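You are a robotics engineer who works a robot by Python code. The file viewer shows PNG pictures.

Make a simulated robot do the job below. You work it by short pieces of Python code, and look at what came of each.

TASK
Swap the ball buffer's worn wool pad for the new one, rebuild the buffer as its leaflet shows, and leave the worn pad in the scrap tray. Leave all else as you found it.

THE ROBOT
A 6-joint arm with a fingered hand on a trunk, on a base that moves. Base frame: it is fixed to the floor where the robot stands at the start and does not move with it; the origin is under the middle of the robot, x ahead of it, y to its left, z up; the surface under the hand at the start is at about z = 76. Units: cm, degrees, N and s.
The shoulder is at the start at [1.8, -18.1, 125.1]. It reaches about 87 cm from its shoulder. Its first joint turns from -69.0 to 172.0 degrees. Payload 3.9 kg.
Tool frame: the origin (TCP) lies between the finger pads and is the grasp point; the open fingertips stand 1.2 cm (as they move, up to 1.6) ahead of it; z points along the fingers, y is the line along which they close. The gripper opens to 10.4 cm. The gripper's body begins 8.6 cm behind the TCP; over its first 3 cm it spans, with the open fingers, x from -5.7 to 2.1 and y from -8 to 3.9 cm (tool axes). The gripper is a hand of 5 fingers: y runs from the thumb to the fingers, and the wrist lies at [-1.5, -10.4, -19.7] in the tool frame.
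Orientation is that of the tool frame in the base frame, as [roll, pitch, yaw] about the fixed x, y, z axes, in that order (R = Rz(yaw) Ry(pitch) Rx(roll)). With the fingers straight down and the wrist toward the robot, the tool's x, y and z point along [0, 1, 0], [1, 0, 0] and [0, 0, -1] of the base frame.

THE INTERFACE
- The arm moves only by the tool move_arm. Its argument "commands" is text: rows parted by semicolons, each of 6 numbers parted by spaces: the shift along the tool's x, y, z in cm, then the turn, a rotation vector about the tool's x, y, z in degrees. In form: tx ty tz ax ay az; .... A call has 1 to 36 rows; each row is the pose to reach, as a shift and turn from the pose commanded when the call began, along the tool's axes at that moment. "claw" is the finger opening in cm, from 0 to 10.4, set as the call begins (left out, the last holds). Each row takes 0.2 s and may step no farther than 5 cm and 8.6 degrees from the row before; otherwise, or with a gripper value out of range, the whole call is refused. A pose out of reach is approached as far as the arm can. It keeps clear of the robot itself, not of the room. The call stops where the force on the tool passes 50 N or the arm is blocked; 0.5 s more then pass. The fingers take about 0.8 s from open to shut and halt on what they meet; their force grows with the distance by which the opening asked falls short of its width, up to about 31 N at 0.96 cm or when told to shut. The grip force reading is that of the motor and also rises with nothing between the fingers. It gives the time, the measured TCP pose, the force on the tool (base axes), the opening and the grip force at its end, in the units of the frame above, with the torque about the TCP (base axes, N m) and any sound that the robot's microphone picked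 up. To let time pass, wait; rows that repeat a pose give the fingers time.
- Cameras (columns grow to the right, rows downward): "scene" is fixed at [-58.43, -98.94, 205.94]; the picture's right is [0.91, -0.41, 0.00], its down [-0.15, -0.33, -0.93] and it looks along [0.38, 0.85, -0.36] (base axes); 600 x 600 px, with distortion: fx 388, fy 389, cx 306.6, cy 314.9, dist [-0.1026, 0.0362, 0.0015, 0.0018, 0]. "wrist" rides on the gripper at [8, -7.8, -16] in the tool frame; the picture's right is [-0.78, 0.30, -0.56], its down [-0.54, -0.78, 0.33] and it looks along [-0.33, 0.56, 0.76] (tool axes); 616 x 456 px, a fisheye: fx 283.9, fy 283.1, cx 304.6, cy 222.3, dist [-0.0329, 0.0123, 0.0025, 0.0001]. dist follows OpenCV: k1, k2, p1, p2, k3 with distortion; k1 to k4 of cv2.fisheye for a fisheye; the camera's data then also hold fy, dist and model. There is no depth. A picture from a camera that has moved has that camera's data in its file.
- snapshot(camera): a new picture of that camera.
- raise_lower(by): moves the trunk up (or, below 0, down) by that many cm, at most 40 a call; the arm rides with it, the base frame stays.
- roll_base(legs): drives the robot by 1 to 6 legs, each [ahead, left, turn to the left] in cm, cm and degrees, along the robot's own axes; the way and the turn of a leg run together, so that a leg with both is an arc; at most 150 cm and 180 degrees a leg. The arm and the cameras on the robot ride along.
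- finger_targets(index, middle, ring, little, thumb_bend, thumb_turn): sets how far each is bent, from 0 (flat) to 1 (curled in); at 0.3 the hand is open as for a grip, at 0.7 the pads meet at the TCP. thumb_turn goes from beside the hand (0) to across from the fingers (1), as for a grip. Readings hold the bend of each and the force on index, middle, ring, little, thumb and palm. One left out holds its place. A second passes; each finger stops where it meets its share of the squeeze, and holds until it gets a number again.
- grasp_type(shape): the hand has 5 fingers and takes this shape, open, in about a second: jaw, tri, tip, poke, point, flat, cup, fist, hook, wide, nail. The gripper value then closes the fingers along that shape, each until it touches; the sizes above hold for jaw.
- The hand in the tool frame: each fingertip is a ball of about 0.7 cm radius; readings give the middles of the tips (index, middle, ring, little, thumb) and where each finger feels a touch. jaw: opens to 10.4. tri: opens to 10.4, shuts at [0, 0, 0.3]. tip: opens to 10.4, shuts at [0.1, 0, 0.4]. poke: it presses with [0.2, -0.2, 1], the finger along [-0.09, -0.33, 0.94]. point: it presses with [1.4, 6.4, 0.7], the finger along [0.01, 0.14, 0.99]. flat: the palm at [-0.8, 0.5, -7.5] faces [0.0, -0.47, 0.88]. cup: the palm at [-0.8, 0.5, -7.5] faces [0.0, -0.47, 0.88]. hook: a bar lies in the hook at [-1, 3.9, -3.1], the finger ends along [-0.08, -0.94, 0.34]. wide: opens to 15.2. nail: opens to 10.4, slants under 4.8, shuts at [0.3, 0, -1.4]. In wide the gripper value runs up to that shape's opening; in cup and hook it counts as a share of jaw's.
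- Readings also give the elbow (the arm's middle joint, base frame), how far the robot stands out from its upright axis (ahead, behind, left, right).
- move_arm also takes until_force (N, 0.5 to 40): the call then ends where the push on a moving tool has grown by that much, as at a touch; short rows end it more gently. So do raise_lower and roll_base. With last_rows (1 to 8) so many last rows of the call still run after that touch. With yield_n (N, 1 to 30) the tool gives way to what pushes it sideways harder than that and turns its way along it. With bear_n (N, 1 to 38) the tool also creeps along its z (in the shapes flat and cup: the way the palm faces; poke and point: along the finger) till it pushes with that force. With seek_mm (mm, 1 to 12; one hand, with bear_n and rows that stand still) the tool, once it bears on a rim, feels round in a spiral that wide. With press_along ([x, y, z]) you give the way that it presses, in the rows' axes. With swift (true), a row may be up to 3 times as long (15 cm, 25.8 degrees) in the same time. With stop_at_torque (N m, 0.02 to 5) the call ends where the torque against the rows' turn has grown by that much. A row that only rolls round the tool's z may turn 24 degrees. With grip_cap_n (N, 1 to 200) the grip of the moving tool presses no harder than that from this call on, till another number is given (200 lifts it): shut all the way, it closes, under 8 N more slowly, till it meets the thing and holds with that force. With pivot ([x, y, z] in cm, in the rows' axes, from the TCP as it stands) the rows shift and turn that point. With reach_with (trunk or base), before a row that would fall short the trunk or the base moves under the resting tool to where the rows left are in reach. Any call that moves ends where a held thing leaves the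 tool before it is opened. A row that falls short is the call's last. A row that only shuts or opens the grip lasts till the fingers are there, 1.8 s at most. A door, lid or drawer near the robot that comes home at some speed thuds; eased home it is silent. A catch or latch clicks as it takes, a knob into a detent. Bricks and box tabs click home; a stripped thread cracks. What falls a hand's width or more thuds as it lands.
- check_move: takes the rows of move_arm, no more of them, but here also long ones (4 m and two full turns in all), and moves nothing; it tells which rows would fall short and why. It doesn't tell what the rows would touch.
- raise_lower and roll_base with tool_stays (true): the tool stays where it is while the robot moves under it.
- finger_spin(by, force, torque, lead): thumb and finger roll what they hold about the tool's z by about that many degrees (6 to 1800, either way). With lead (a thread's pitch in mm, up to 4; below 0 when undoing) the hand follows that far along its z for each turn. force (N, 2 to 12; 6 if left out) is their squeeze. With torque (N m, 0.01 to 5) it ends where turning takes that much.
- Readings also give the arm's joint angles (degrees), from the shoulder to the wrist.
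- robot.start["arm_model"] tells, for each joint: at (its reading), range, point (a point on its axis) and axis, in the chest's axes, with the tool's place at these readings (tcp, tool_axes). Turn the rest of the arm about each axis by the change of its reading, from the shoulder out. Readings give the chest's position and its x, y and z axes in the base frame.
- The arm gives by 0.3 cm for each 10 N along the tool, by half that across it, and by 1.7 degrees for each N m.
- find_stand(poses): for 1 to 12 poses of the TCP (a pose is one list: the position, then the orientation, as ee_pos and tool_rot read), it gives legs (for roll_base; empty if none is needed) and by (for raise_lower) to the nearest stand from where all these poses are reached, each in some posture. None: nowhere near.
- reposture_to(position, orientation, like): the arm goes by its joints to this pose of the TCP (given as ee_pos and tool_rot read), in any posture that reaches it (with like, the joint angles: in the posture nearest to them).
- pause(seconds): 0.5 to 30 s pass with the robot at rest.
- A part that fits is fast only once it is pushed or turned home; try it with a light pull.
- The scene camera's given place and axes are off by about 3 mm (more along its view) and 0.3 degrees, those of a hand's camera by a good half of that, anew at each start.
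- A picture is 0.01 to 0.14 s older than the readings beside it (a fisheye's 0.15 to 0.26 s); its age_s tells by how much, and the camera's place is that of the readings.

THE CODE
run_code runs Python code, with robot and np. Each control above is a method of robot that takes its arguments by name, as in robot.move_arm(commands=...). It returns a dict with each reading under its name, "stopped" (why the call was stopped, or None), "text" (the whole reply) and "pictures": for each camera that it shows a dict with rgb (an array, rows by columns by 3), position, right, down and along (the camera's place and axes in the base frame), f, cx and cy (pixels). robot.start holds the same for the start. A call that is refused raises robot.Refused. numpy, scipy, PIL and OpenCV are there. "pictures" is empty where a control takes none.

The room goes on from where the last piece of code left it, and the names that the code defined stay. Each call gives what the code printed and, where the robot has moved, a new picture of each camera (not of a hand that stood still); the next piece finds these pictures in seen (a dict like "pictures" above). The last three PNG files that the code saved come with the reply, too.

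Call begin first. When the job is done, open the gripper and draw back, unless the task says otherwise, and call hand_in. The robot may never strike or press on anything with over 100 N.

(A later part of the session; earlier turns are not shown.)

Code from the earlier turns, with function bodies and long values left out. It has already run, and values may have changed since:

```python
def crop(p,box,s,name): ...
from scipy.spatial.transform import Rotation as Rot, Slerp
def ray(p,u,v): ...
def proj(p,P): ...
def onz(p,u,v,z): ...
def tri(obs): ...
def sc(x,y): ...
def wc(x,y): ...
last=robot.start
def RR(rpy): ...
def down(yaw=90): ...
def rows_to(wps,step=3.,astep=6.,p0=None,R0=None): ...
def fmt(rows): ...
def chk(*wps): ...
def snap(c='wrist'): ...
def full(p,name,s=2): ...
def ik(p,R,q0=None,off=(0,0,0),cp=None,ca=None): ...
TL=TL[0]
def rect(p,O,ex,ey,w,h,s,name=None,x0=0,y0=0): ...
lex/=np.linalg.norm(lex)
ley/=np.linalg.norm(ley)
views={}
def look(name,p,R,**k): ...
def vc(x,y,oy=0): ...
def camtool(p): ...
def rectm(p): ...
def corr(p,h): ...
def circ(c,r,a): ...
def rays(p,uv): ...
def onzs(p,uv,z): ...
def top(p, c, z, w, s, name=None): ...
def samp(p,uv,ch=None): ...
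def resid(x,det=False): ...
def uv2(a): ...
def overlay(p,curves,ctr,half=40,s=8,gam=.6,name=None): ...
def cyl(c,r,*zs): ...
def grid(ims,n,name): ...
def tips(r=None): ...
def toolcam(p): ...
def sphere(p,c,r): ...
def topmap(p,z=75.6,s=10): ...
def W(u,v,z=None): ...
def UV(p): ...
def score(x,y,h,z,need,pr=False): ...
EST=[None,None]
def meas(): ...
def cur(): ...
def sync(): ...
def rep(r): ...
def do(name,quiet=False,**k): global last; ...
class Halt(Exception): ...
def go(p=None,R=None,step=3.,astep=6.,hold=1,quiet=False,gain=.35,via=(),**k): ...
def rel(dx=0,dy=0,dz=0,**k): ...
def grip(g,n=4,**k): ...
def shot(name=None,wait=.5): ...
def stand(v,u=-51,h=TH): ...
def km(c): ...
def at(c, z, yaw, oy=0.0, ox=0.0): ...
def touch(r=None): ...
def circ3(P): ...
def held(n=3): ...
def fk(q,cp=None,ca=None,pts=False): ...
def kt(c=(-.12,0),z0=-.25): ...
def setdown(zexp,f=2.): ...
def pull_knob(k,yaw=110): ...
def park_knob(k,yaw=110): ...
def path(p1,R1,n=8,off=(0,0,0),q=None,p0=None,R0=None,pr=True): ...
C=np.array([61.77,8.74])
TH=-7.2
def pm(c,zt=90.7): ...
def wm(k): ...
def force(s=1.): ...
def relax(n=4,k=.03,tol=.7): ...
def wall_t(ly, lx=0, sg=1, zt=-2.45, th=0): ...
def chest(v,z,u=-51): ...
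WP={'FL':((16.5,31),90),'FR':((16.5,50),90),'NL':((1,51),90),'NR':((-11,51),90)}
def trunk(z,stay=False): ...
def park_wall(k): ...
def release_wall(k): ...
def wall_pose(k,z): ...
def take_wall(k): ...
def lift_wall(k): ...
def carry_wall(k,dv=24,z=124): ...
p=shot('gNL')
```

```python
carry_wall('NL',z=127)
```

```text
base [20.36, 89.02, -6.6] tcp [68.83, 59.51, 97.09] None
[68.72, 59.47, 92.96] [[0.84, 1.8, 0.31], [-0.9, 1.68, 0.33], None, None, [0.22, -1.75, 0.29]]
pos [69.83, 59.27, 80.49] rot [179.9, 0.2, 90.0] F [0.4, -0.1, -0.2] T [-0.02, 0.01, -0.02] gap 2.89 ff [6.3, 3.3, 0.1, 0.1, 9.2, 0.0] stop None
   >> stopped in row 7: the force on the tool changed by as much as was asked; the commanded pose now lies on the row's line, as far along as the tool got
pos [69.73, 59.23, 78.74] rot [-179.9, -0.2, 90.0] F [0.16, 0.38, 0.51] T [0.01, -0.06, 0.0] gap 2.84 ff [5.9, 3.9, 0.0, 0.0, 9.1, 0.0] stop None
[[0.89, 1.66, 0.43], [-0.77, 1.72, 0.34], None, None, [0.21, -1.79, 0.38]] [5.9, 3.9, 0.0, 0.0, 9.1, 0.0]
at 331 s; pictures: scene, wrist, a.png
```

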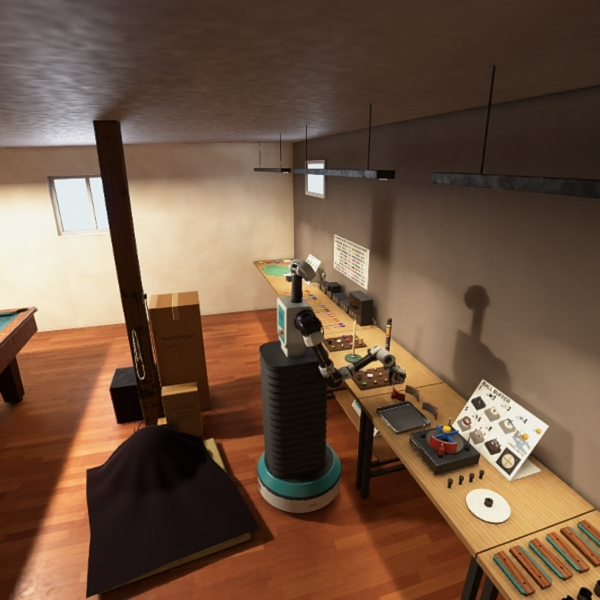

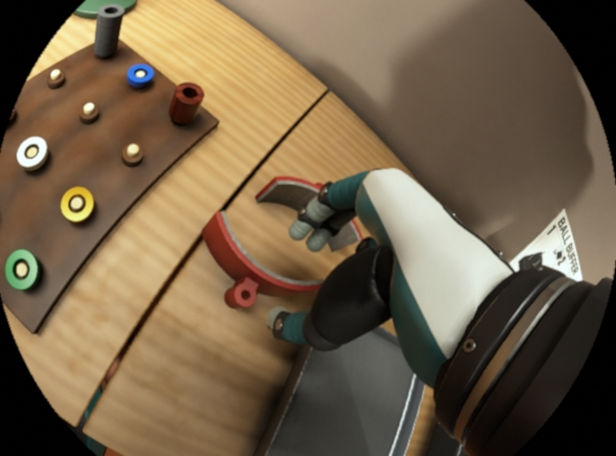

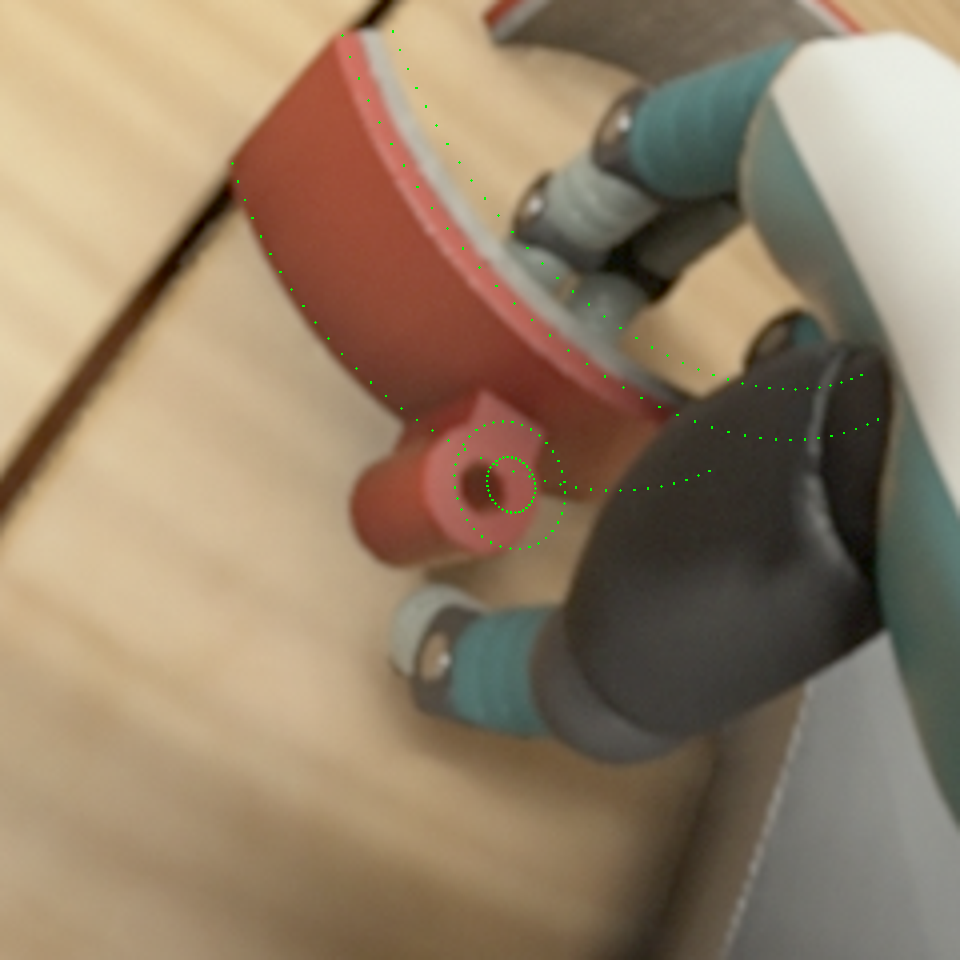

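```python
rel(dz=6,quiet=True);trunk(131)
take_wall('NR')
F=force();assert np.linalg.norm(F)<4.5
lift_wall('NR');print(last['finger forces'])
```

```text
base [14.0, 37.14, -6.3] tcp [54.43, 2.42, 97.22] None
pos [54.23, 2.96, 87.43] rot [-180.0, -0.1, 127.8] F [-0.5, -0.2, 0.0] T [0.01, 0.0, 0.05] gap 5.28 ff [0.0, 0.1, 0.0, 0.0, 0.0, 0.1] stop None
[2.14 0.65 0.77] [[0.87, 1.72, 0.38], [-0.88, 1.67, 0.43], None, None, [0.09, -1.91, 0.26]] [7.1, 6.9, 0.0, 0.1, 11.5, 0.0]
pos [54.13, 2.84, 94.08] rot [-180.0, 0.0, 127.8] F [-0.2, -0.3, -0.5] T [-0.03, 0.01, 0.01] gap 3.0 ff [6.5, 6.0, 0.0, 0.0, 12.3, 0.1] stop None
[ 0.01  0.05 -0.61] [[0.86, 1.7, 0.42], [-0.97, 1.66, 0.38], None, None, [0.1, -1.95, 0.32]]
[7.1, 6.4, 0.1, 0.0, 13.1, 0.0]
at 355 s; pictures: scene, wrist, a.png
```

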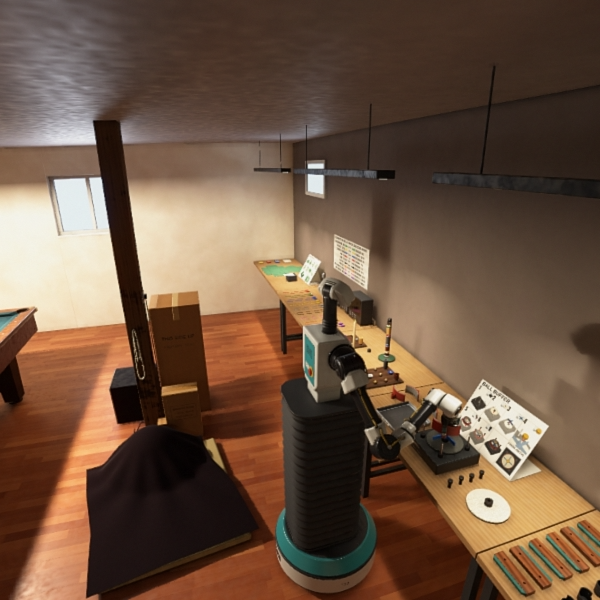

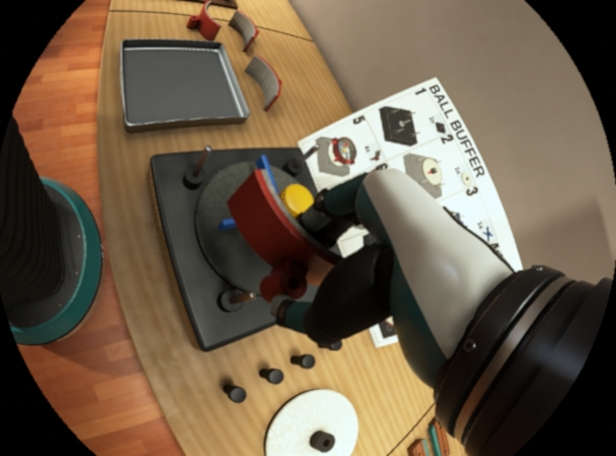

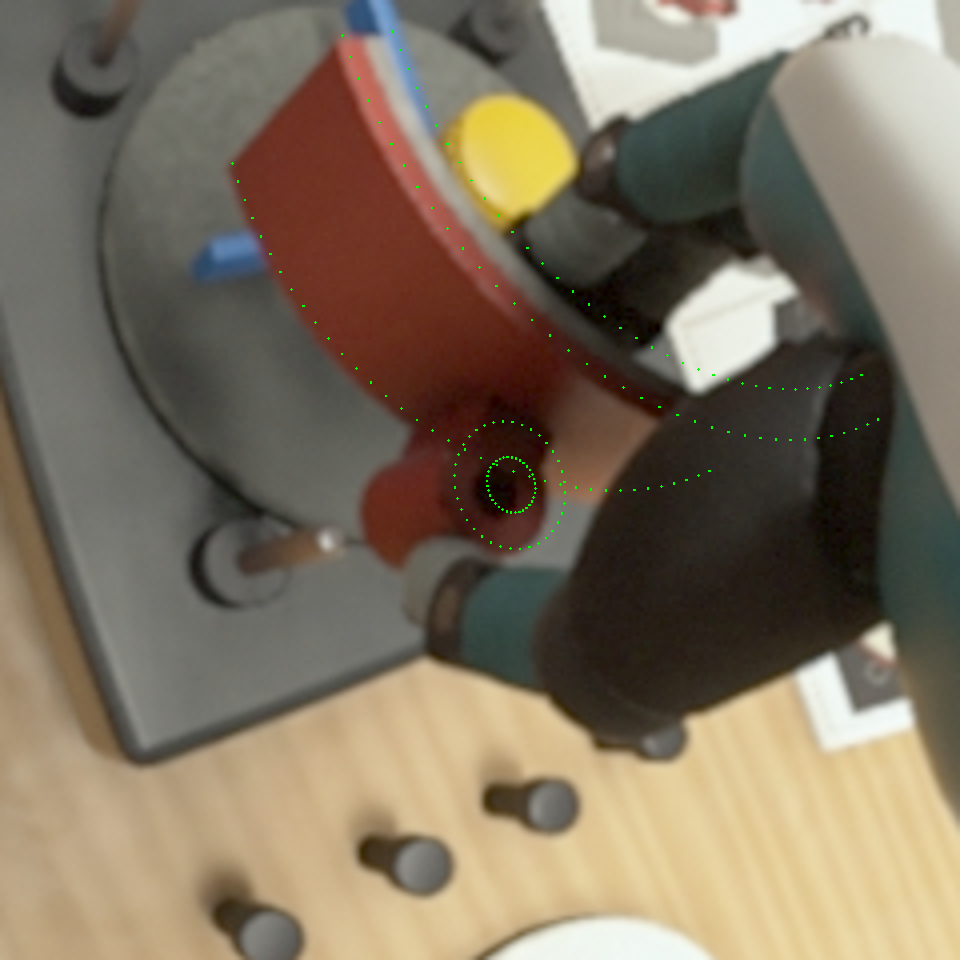

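```python
carry_wall('NR',dv=25,z=130)
```

```text
base [20.67, 89.92, -6.6] tcp [64.24, 59.3, 96.94] None
[64.26, 59.18, 97.13] [[1.04, 1.75, 0.39], [-0.9, 1.68, 0.38], None, None, [0.22, -1.88, 0.33]]
pos [57.99, 60.72, 80.56] rot [-179.9, 0.0, 89.6] F [0.2, 0.3, -0.8] T [0.03, 0.03, -0.01] gap 3.19 ff [5.1, 4.1, 0.0, 0.0, 8.7, 0.0] stop None
   >> stopped in row 8: the force on the tool changed by as much as was asked; the commanded pose now lies on the row's line, as far along as the tool got
pos [57.9, 60.79, 78.68] rot [180.0, 0.1, 89.6] F [-0.24, -0.08, 0.96] T [-0.04, -0.02, 0.02] gap 3.21 ff [5.3, 4.3, 0.1, 0.0, 8.9, 0.0] stop None
[[0.95, 1.72, 0.39], [-0.92, 1.61, 0.45], None, None, [0.19, -2.08, 0.32]] [5.3, 4.3, 0.1, 0.0, 8.9, 0.0]
at 377 s; pictures: scene, wrist, a.png
```

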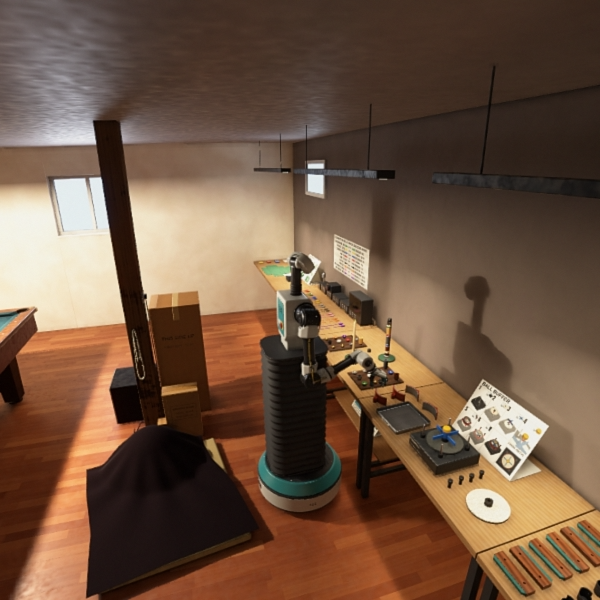

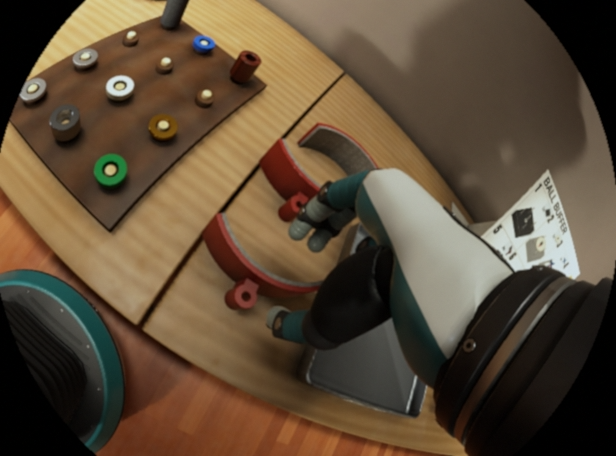

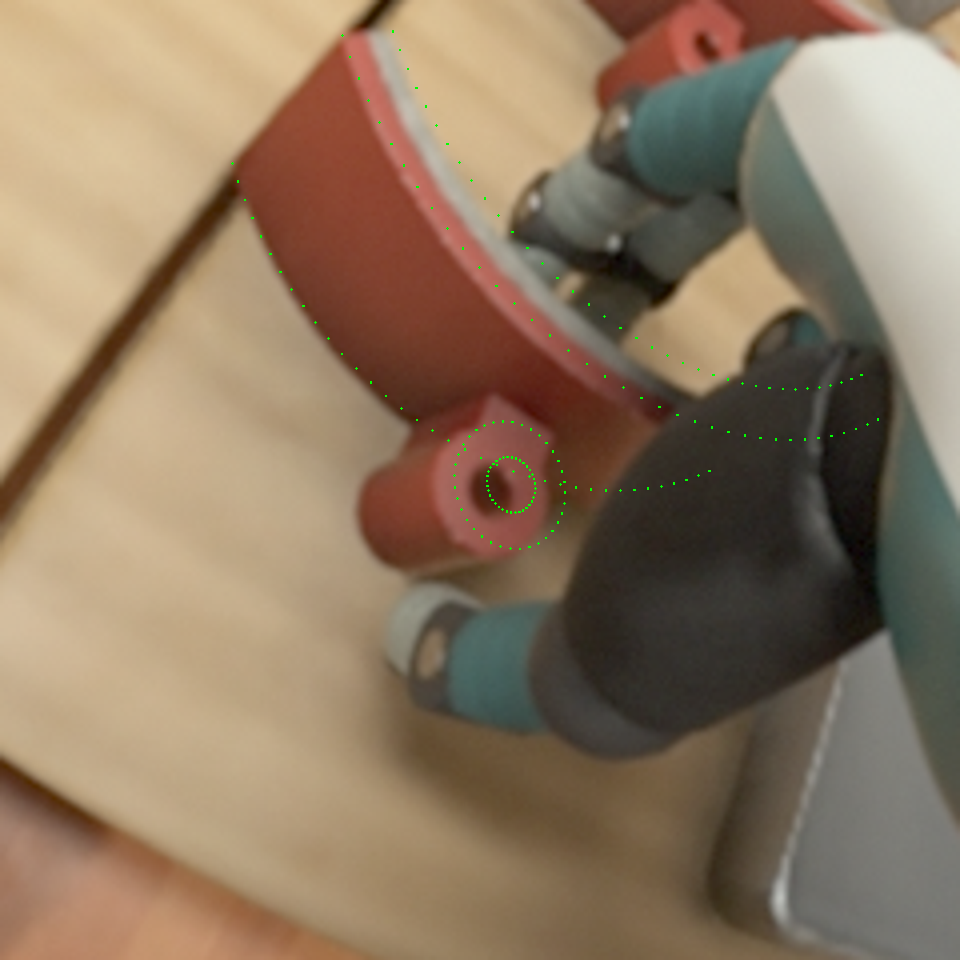

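```python
def travel(P,R,v,z=None,**k):
    vb=UV(last['robot x, y, heading'])[1]
    go(P+np.r_[(vb-v)*uv2(TH+90),0],R,step=2,quiet=True,**k);stand(v)
rel(dz=10,quiet=True)
travel(at(C,97,110),down(110),24,claw=5.8)
go(at(C,96,110),down(110),quiet=True)
p=shot('cap0');overlay(p,cyl(C,1.75,92.3,90.6)+cyl(C,1.6,86.7)+cyl(C,8.5,84.7),np.r_[C,88],110,4,name='a.png')
r=go(at(C,91.8,110,.05),down(110),step=1,until_force=4);assert not r['stopped']
grip(0,n=6,grip_cap_n=14,quiet=True)
c,w=held(3)
```

```text
base [14.45, 39.87, -7.3] tcp [61.39, 8.93, 96.89] None
pos [61.69, 8.56, 91.76] rot [-179.8, 0.1, 109.8] F [-0.1, 0.4, 0.0] T [0.0, 0.01, -0.05] gap 5.62 ff [0.0, 0.0, 0.0, 0.0, 0.0, 0.1] stop None
held: c [0.02 0.21] r 1.70 z [0.4  0.38 0.24] world [61.87  8.63 91.43] F [ 2.38  0.54 -0.02] ff [7.8, 5.0, 0.0, 0.1, 10.8, 0.0]
at 393 s; pictures: scene, wrist, a.png
```

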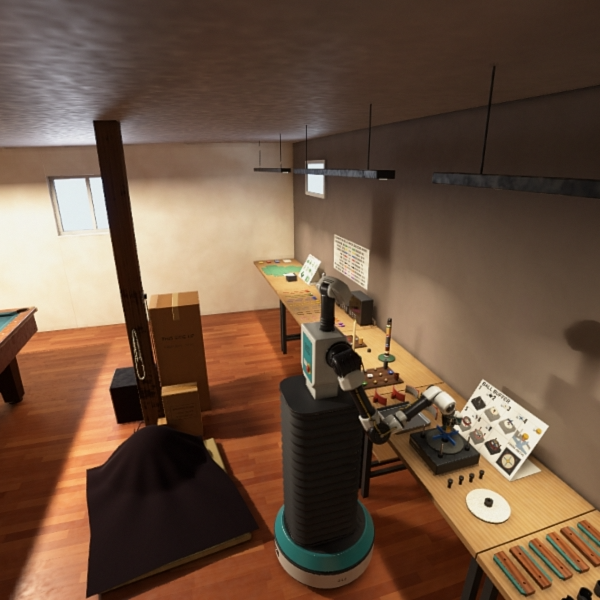

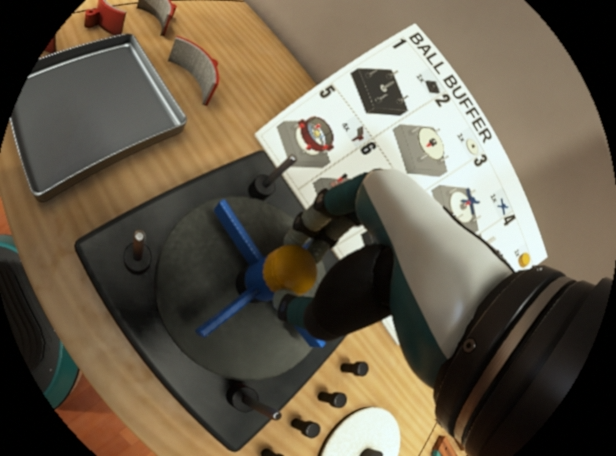

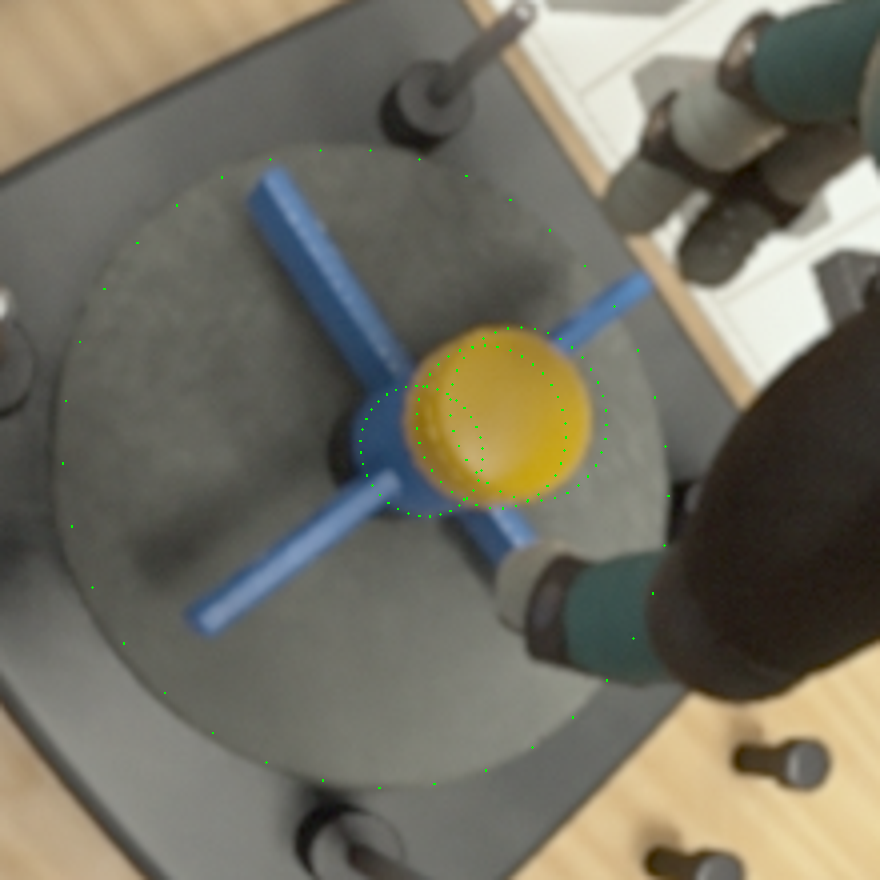

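```python
rel(.1,.03,0,quiet=True,gain=.1)
r=rel(dz=.8,step=.2,until_force=10)
held(2)
p=shot('cap1');crop(p,(220,200,360,340),6,'a.png')
```

```text
pos [61.63, 8.61, 91.71] rot [-179.7, 0.1, 109.8] F [1.1, -0.3, -3.9] T [-0.01, 0.02, -0.01] gap 2.76 ff [7.4, 6.7, 0.1, 0.0, 11.5, 0.0] stop stopped in row 5: the force on the tool changed by as much as was asked; the commanded pose now lies on the row's line, as far along as the tool got
   >> stopped in row 5: the force on the tool changed by as much as was asked; the commanded pose now lies on the row's line, as far along as the tool got
held: c [0.09 0.17] r 1.69 z [0.31 0.38 0.31] world [61.74  8.75 91.39] F [ 1.86 -1.46 -4.44] ff [7.4, 7.0, 0.0, 0.0, 11.2, 0.1]
at 397 s; pictures: scene, wrist, a.png
```

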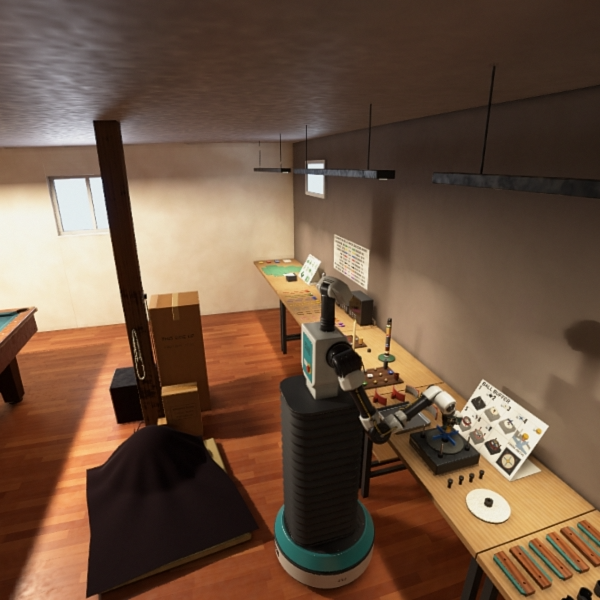

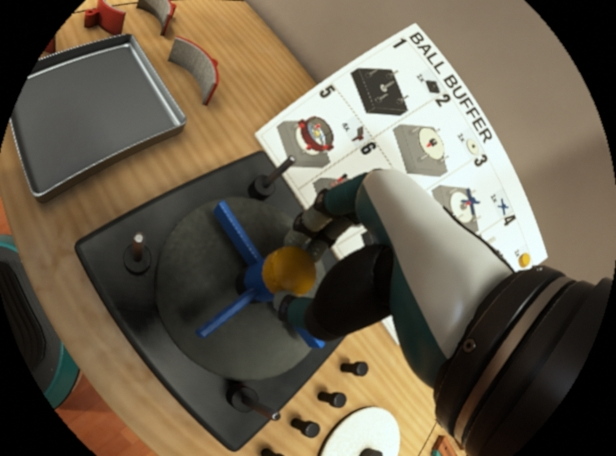

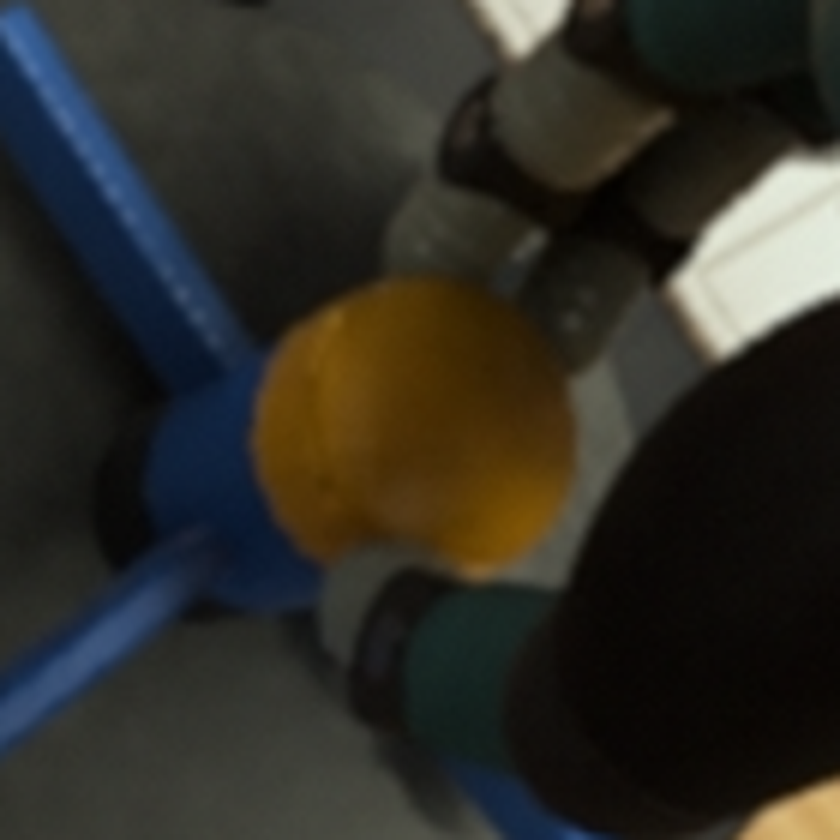

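```python
rel(dz=-.1,quiet=True);print(force())
ims=[rect(views[k],TL,lex,ley,13,17,38,None,30,1) for k in ('k6','k7','hwFR')]
grid(ims,3,'a.png')
```

```text
[ 1.9  -1.94 -0.09]
at 398 s; pictures: scene, wrist, a.png
```

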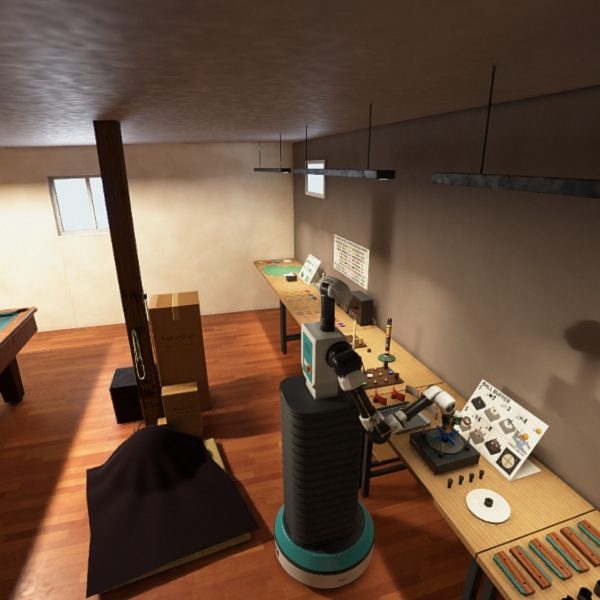

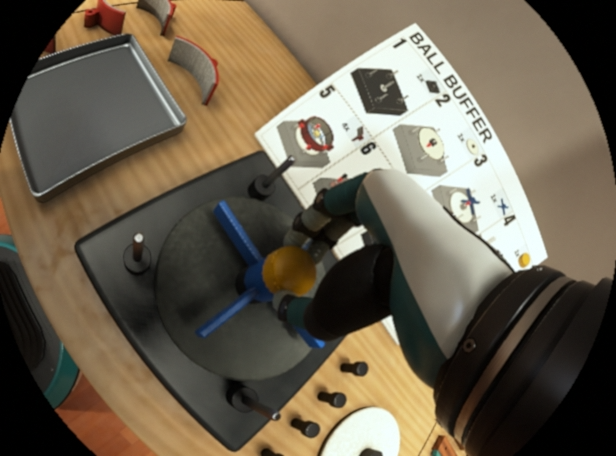

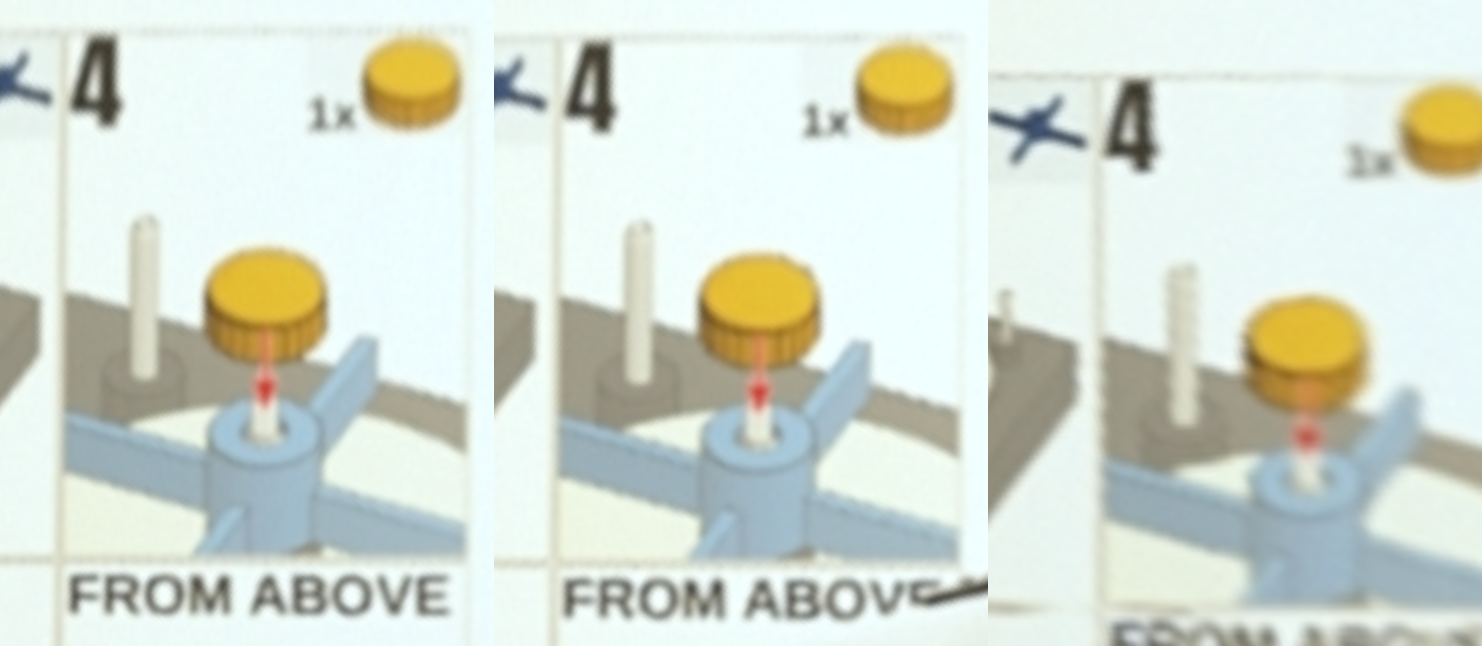

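```python
rel(.05,-.06,0,quiet=True,gain=.1)
def turn(deg,c=(0,0),dz=0,step=3,**k):
    p,R=cur();piv=p+R.apply([c[0],c[1],0]);n=int(np.ceil(abs(deg)/step));w=[]
    for i in range(1,n+1):
        Rz=Rot.from_euler('z',deg*i/n,degrees=True);w.append((piv+Rz.apply(p-piv)+[0,0,dz*i/n],Rz*R))
    return go(w[-1][0],w[-1][1],via=w[:-1],astep=step+.5,**k)
for i in range(3):
    r=turn(10,(.08,.15),step=2,stop_at_torque=.25,hold=0)
    do('pause',seconds=.5);print(touch())
p=shot('cap2');crop(p,(160,180,360,380),4,'a.png')
```

```text
pos [61.75, 8.42, 91.71] rot [-179.6, 0.0, 119.5] F [2.2, -2.2, -0.2] T [-0.02, 0.0, -0.15] gap 2.79 ff [7.9, 5.8, 0.0, 0.1, 11.1, 0.0] stop None
pos [61.75, 8.43, 91.71] rot [-179.6, 0.0, 119.5] F [2.59, -2.69, 0.22] T [-0.02, -0.04, -0.14] gap 2.79 ff [7.8, 5.8, 0.1, 0.1, 10.7, 0.1] stop None
[[0.63, 1.8, 0.3], [-0.74, 1.63, 0.39], None, None, [0.16, -1.47, 0.17]]
pos [61.8, 8.37, 91.85] rot [-180.0, 0.1, 128.9] F [4.3, -3.0, -1.0] T [-0.03, -0.04, -0.3] gap 2.74 ff [8.1, 6.9, 0.1, 0.1, 10.4, 0.0] stop None
pos [61.8, 8.37, 91.84] rot [180.0, 0.2, 129.1] F [3.86, -2.59, -0.35] T [-0.01, -0.06, -0.27] gap 2.71 ff [7.9, 6.8, 0.0, 0.0, 10.4, 0.0] stop None
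[[0.82, 1.85, 0.27], [-0.72, 1.46, 0.19], None, None, [-0.01, -1.47, 0.25]]
pos [61.84, 8.61, 91.83] rot [-180.0, 0.0, 139.7] F [3.6, -1.2, 0.1] T [0.04, -0.06, -0.02] gap 2.66 ff [7.0, 6.5, 0.0, 0.0, 10.6, 0.0] stop None
pos [61.86, 8.59, 91.83] rot [179.9, 0.0, 139.8] F [4.02, -0.06, 0.32] T [0.08, -0.08, 0.0] gap 2.74 ff [7.6, 6.0, 0.0, 0.0, 11.0, 0.0] stop None
[[0.94, 1.71, 0.29], [-0.61, 1.69, 0.47], None, None, [-0.17, -1.52, 0.16]]
at 405 s; pictures: scene, wrist, a.png
```

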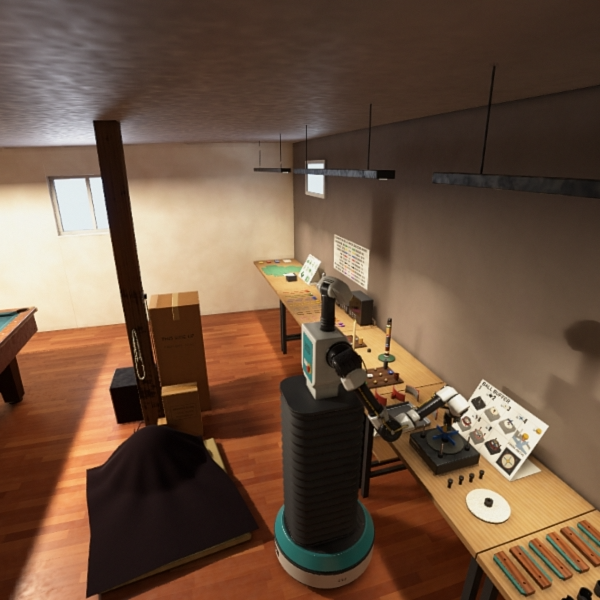

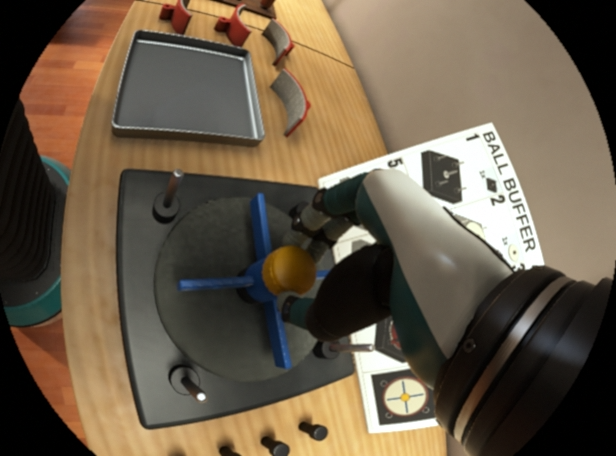

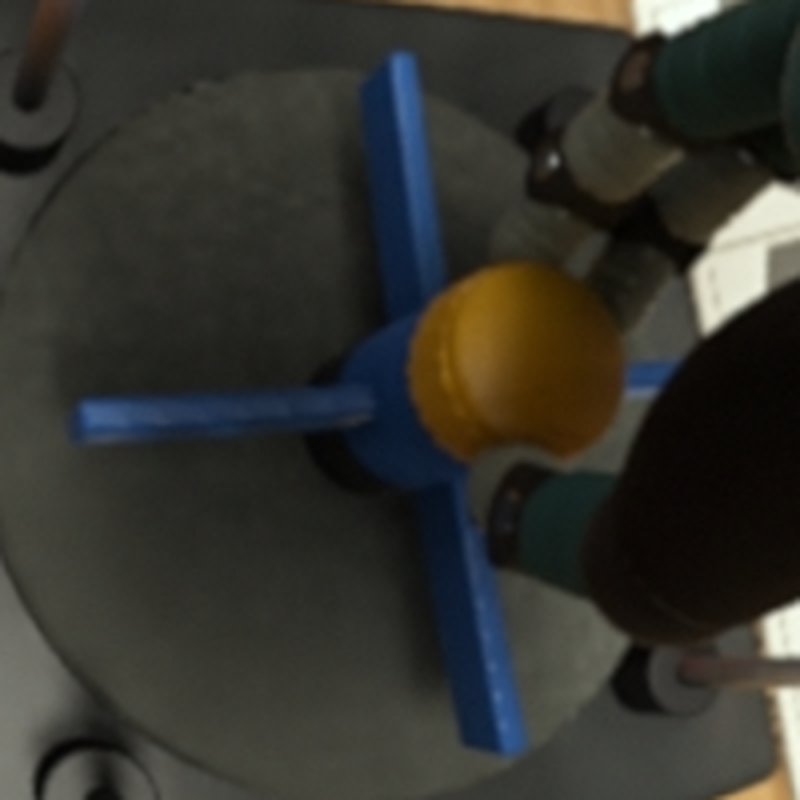

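```python
CS=np.array([61.85,8.72])
for y in (60,70,160,170): print(y,*ik(at(CS,92,y),down(y)))
TURN=30;zc=91.8
def yawnow(): return cur()[1].as_euler('xyz',degrees=True)[2]%360
def spin_to(y1,z1,step=8,**k):
    y0=yawnow();z0=cur()[0][2];n=max(1,int(np.ceil(abs(y1-y0)/step)))
    w=[(at(CS,z0+(z1-z0)*i/n,0),down(y0+(y1-y0)*i/n)) for i in range(1,n+1)]
    return go(*w[-1],via=w[:-1],astep=step+.5,gain=.15,**k)
def unscrew(y0=70,y1=160,dz=.05):
    global TURN,zc
    grip(5,n=3,quiet=True)
    spin_to(y0,zc,quiet=True)
    grip(0,n=5,grip_cap_n=10,quiet=True);F0=force(.5)
    r=spin_to(y1,zc+dz,step=6,stop_at_torque=.3,quiet=True);zc+=dz;TURN+=y1-y0
    F1=force(.5);T=last['ft_torque'];t=touch()
    r=rel(dz=.5,step=.1,until_force=3.5,hold=0,quiet=True,gain=.1);F2=force(.5)
    print('turn',TURN,'F0',F0,'F1',F1,'T',T,'pull',F2,last['ee_pos'],'stopped',bool(r['stopped']))
    return bool(r['stopped']) or F2[2]<-1.5
unscrew()
```

```text
60 [ 15.77  -3.81   0.   100.85 -17.26 -81.37  19.92] 3.2164516512671135e-14
70 [ 15.13  -0.62   0.   102.95  -8.32 -81.32  11.34] 8.638218047405932e-12
160 [  31.24   17.92    0.     83.14   54.29 -103.11  -67.07] 2.1385215487437817e-14
170 [  35.06   16.76    0.     77.35   54.24 -108.33  -76.91] 4.816883851806133e-10
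   >> stopped in row 5: the force on the tool changed by as much as was asked; the commanded pose now lies on the row's line, as far along as the tool got
turn 120 F0 [-0.33 -0.08 -0.13] F1 [-0.56 -0.23 -0.02] T [-0.01, -0.05, -0.03] pull [ 1.26  0.06 -1.2 ] [61.88, 8.83, 91.97] stopped True
at 418 s; pictures: scene, wrist
```

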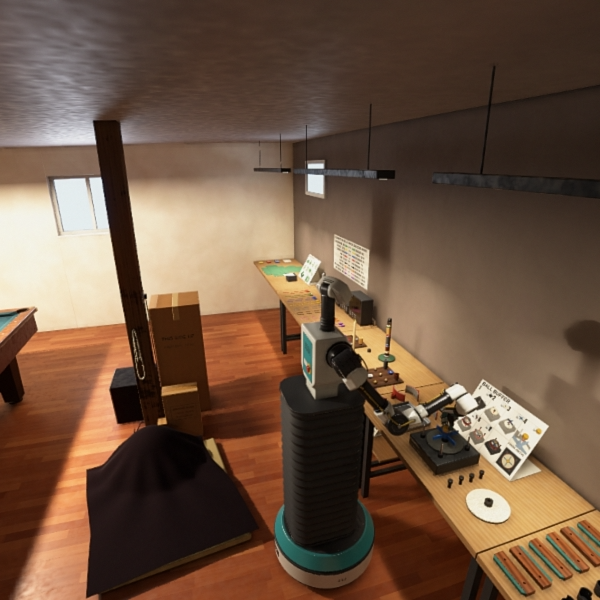

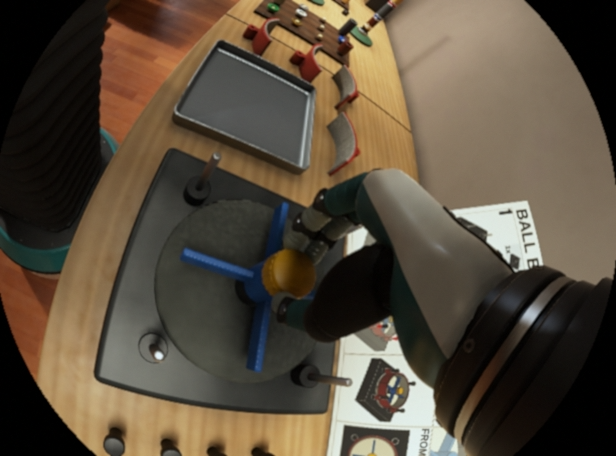

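```python
for i in range(6):
    if not unscrew(): print('free');break
p=shot('cap3');crop(p,(160,180,360,380),4,'a.png')
```

```text
>> stopped in row 5: the force on the tool changed by as much as was asked; the commanded pose now lies on the row's line, as far along as the tool got
turn 210 F0 [ 1.19 -0.84  0.1 ] F1 [2.53 2.16 0.05] T [-0.05, -0.02, -0.01] pull [0.98 2.75 0.05] [61.89, 8.85, 92.01] stopped True
   >> stopped in row 4: the force on the tool changed by as much as was asked; the commanded pose now lies on the row's line, as far along as the tool got
turn 300 F0 [ 1.26 -0.48  0.01] F1 [ 4.76  3.17 -0.09] T [0.02, -0.04, -0.03] pull [ 5.28  1.88 -0.78] [62.14, 8.73, 91.91] stopped True
   >> stopped in row 5: the force on the tool changed by as much as was asked; the commanded pose now lies on the row's line, as far along as the tool got
turn 390 F0 [ 0.51 -0.71  0.29] F1 [ 8.84 -1.76 -0.12] T [-0.06, -0.01, -0.07] pull [ 8.11 -1.12 -3.11] [61.94, 8.56, 92.33] stopped True
   >> stopped in row 4: the force on the tool changed by as much as was asked; the commanded pose now lies on the row's line, as far along as the tool got
turn 480 F0 [-0.71 -0.39  0.09] F1 [ 6.67 -3.6  -0.31] T [0.0, 0.0, -0.08] pull [ 4.49 -3.47 -0.8 ] [61.8, 8.47, 92.22] stopped True
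   >> stopped in row 5: the force on the tool changed by as much as was asked; the commanded pose now lies on the row's line, as far along as the tool got
turn 570 F0 [ 0.72 -0.38 -0.35] F1 [ 0.15 -4.36 -0.48] T [-0.07, 0.01, 0.0] pull [-1.59 -3.91 -0.22] [61.42, 8.73, 92.1] stopped True
   >> stopped in row 5: the force on the tool changed by as much as was asked; the commanded pose now lies on the row's line, as far along as the tool got
turn 660 F0 [-1.02  1.39  0.93] F1 [-7.1   2.78  2.58] T [-0.07, 0.06, -0.07] pull [-5.81  2.46  1.02] [61.77, 8.94, 92.46] stopped True
at 504 s; pictures: scene, wrist, a.png
```

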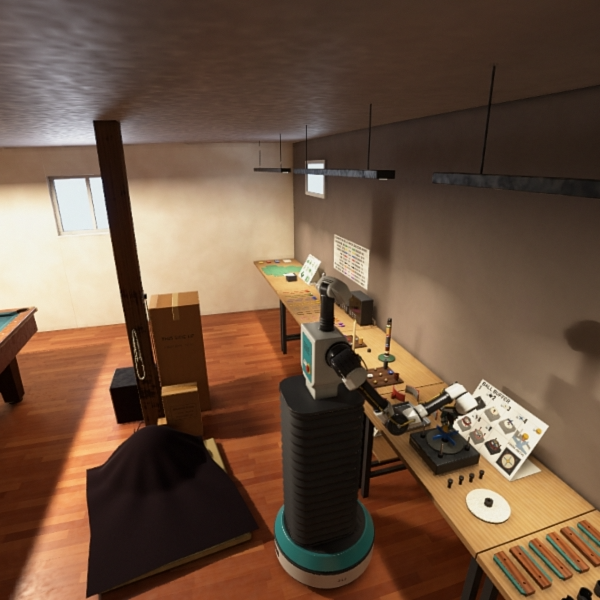

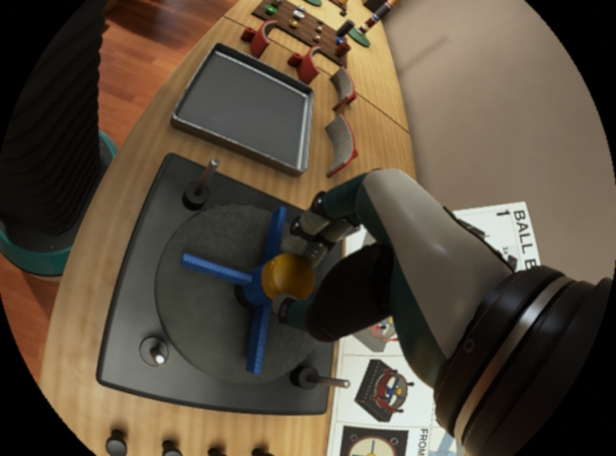

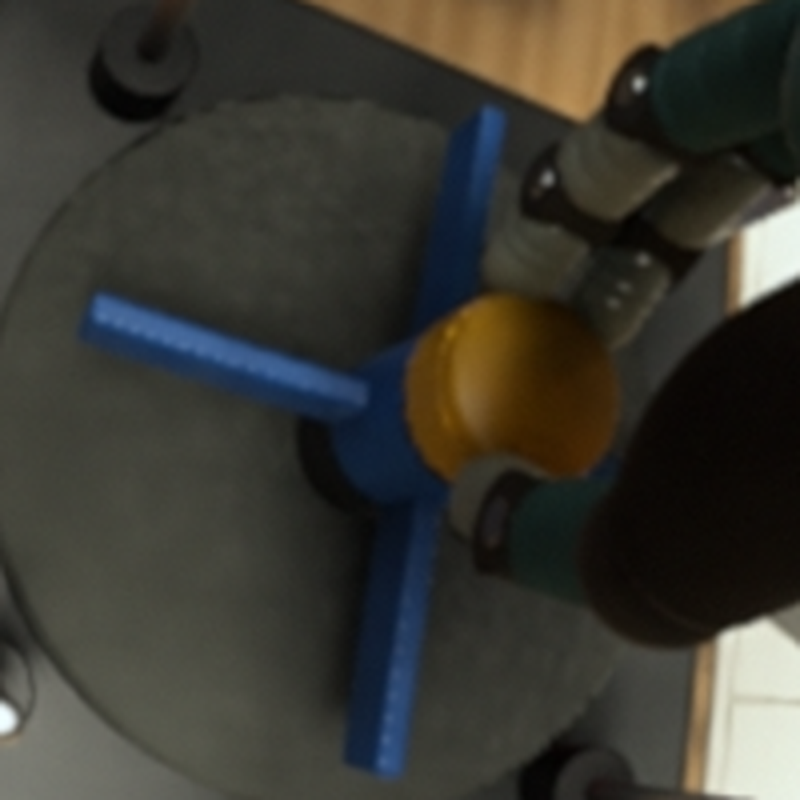

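```python
def unloaded():
    pm,Rm=meas();F=np.array(last.get('mean force',last['ft_force']))
    F=np.where(np.abs(F)<.8,0,F)
    return pm-F*[.015,.015,.03],Rm
def go(p=None,R=None,step=3.,astep=6.,hold=1,quiet=False,gain=.3,via=(),**k):
    ps,Rs=cur();p0,R0=ps,Rs;wps=list(via)+[(p,R)]
    for a,b in wps:
        if a is not None: p0=np.array(a,float)
        if b is not None: R0=b
    rows=rows_to(wps,step,astep); rows+= [rows[-1]]*hold
    assert len(rows)<=36,len(rows)
    r=do('move_arm',quiet=quiet,commands=fmt(rows),**k)
    pm,Rm=unloaded()
    short='out of reach' in r['text']
    if r['stopped'] and 'row\'s line' in r['stopped']:
        d=p0-ps;L=np.linalg.norm(d);dr=(Rs.inv()*R0).as_rotvec();A=np.linalg.norm(dr)
        if A>np.radians(3): f=((Rs.inv()*Rm).as_rotvec()@dr)/A**2
        else: f=(pm-ps)@d/max(L*L,1e-9)
        p0=ps+f*d;R0=Rs*Rot.from_rotvec(dr*f)
    elif r['stopped'] or short or 'bear_n' in k or 'yield_n' in k: p0,R0=pm,Rm
    if np.linalg.norm(pm-p0)>.6: p0,R0=pm,Rm
    EST[0]=p0+gain*(pm-p0);EST[1]=R0*Rot.from_rotvec(gain*(R0.inv()*Rm).as_rotvec())
    if short or (r['stopped'] and not any(x in k for x in('until_force','bear_n','stop_at_torque'))): raise Halt(r['stopped'] or 'reach')
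    return r
grip(5,n=3);sync()
spin_to(110,92.3)
go(at(CS,96,110),down(110))
p=shot('cap4')
a=overlay(p,cyl(C,1.7,92.3,90.6)+cyl(C,1.6,86.7),np.r_[C,90],45,8);b=overlay(views['cap0'],cyl(C,1.7,92.3,90.6)+cyl(C,1.6,86.7),np.r_[C,90],45,8)
grid([b,a],2,'a.png')
```

```text
pos [61.89, 8.98, 92.35] rot [179.9, -0.1, 159.9] F [-0.94, 0.37, 0.62] T [0.0, 0.0, 0.02] gap 4.94 ff [0.0, 0.1, 0.0, 0.0, 0.0, 0.1] stop None
pos [62.01, 8.67, 92.43] rot [179.9, 0.0, 110.1] F [0.1, -1.1, -0.4] T [0.02, -0.01, -0.01] gap 4.94 ff [0.1, 0.1, 0.1, 0.0, 0.0, 0.0] stop None
pos [61.99, 8.56, 96.1] rot [-180.0, 0.1, 110.4] F [0.7, 0.4, 0.1] T [0.0, -0.02, 0.03] gap 4.94 ff [0.0, 0.0, 0.1, 0.0, 0.0, 0.0] stop None
at 510 s; pictures: scene, wrist, a.png
```

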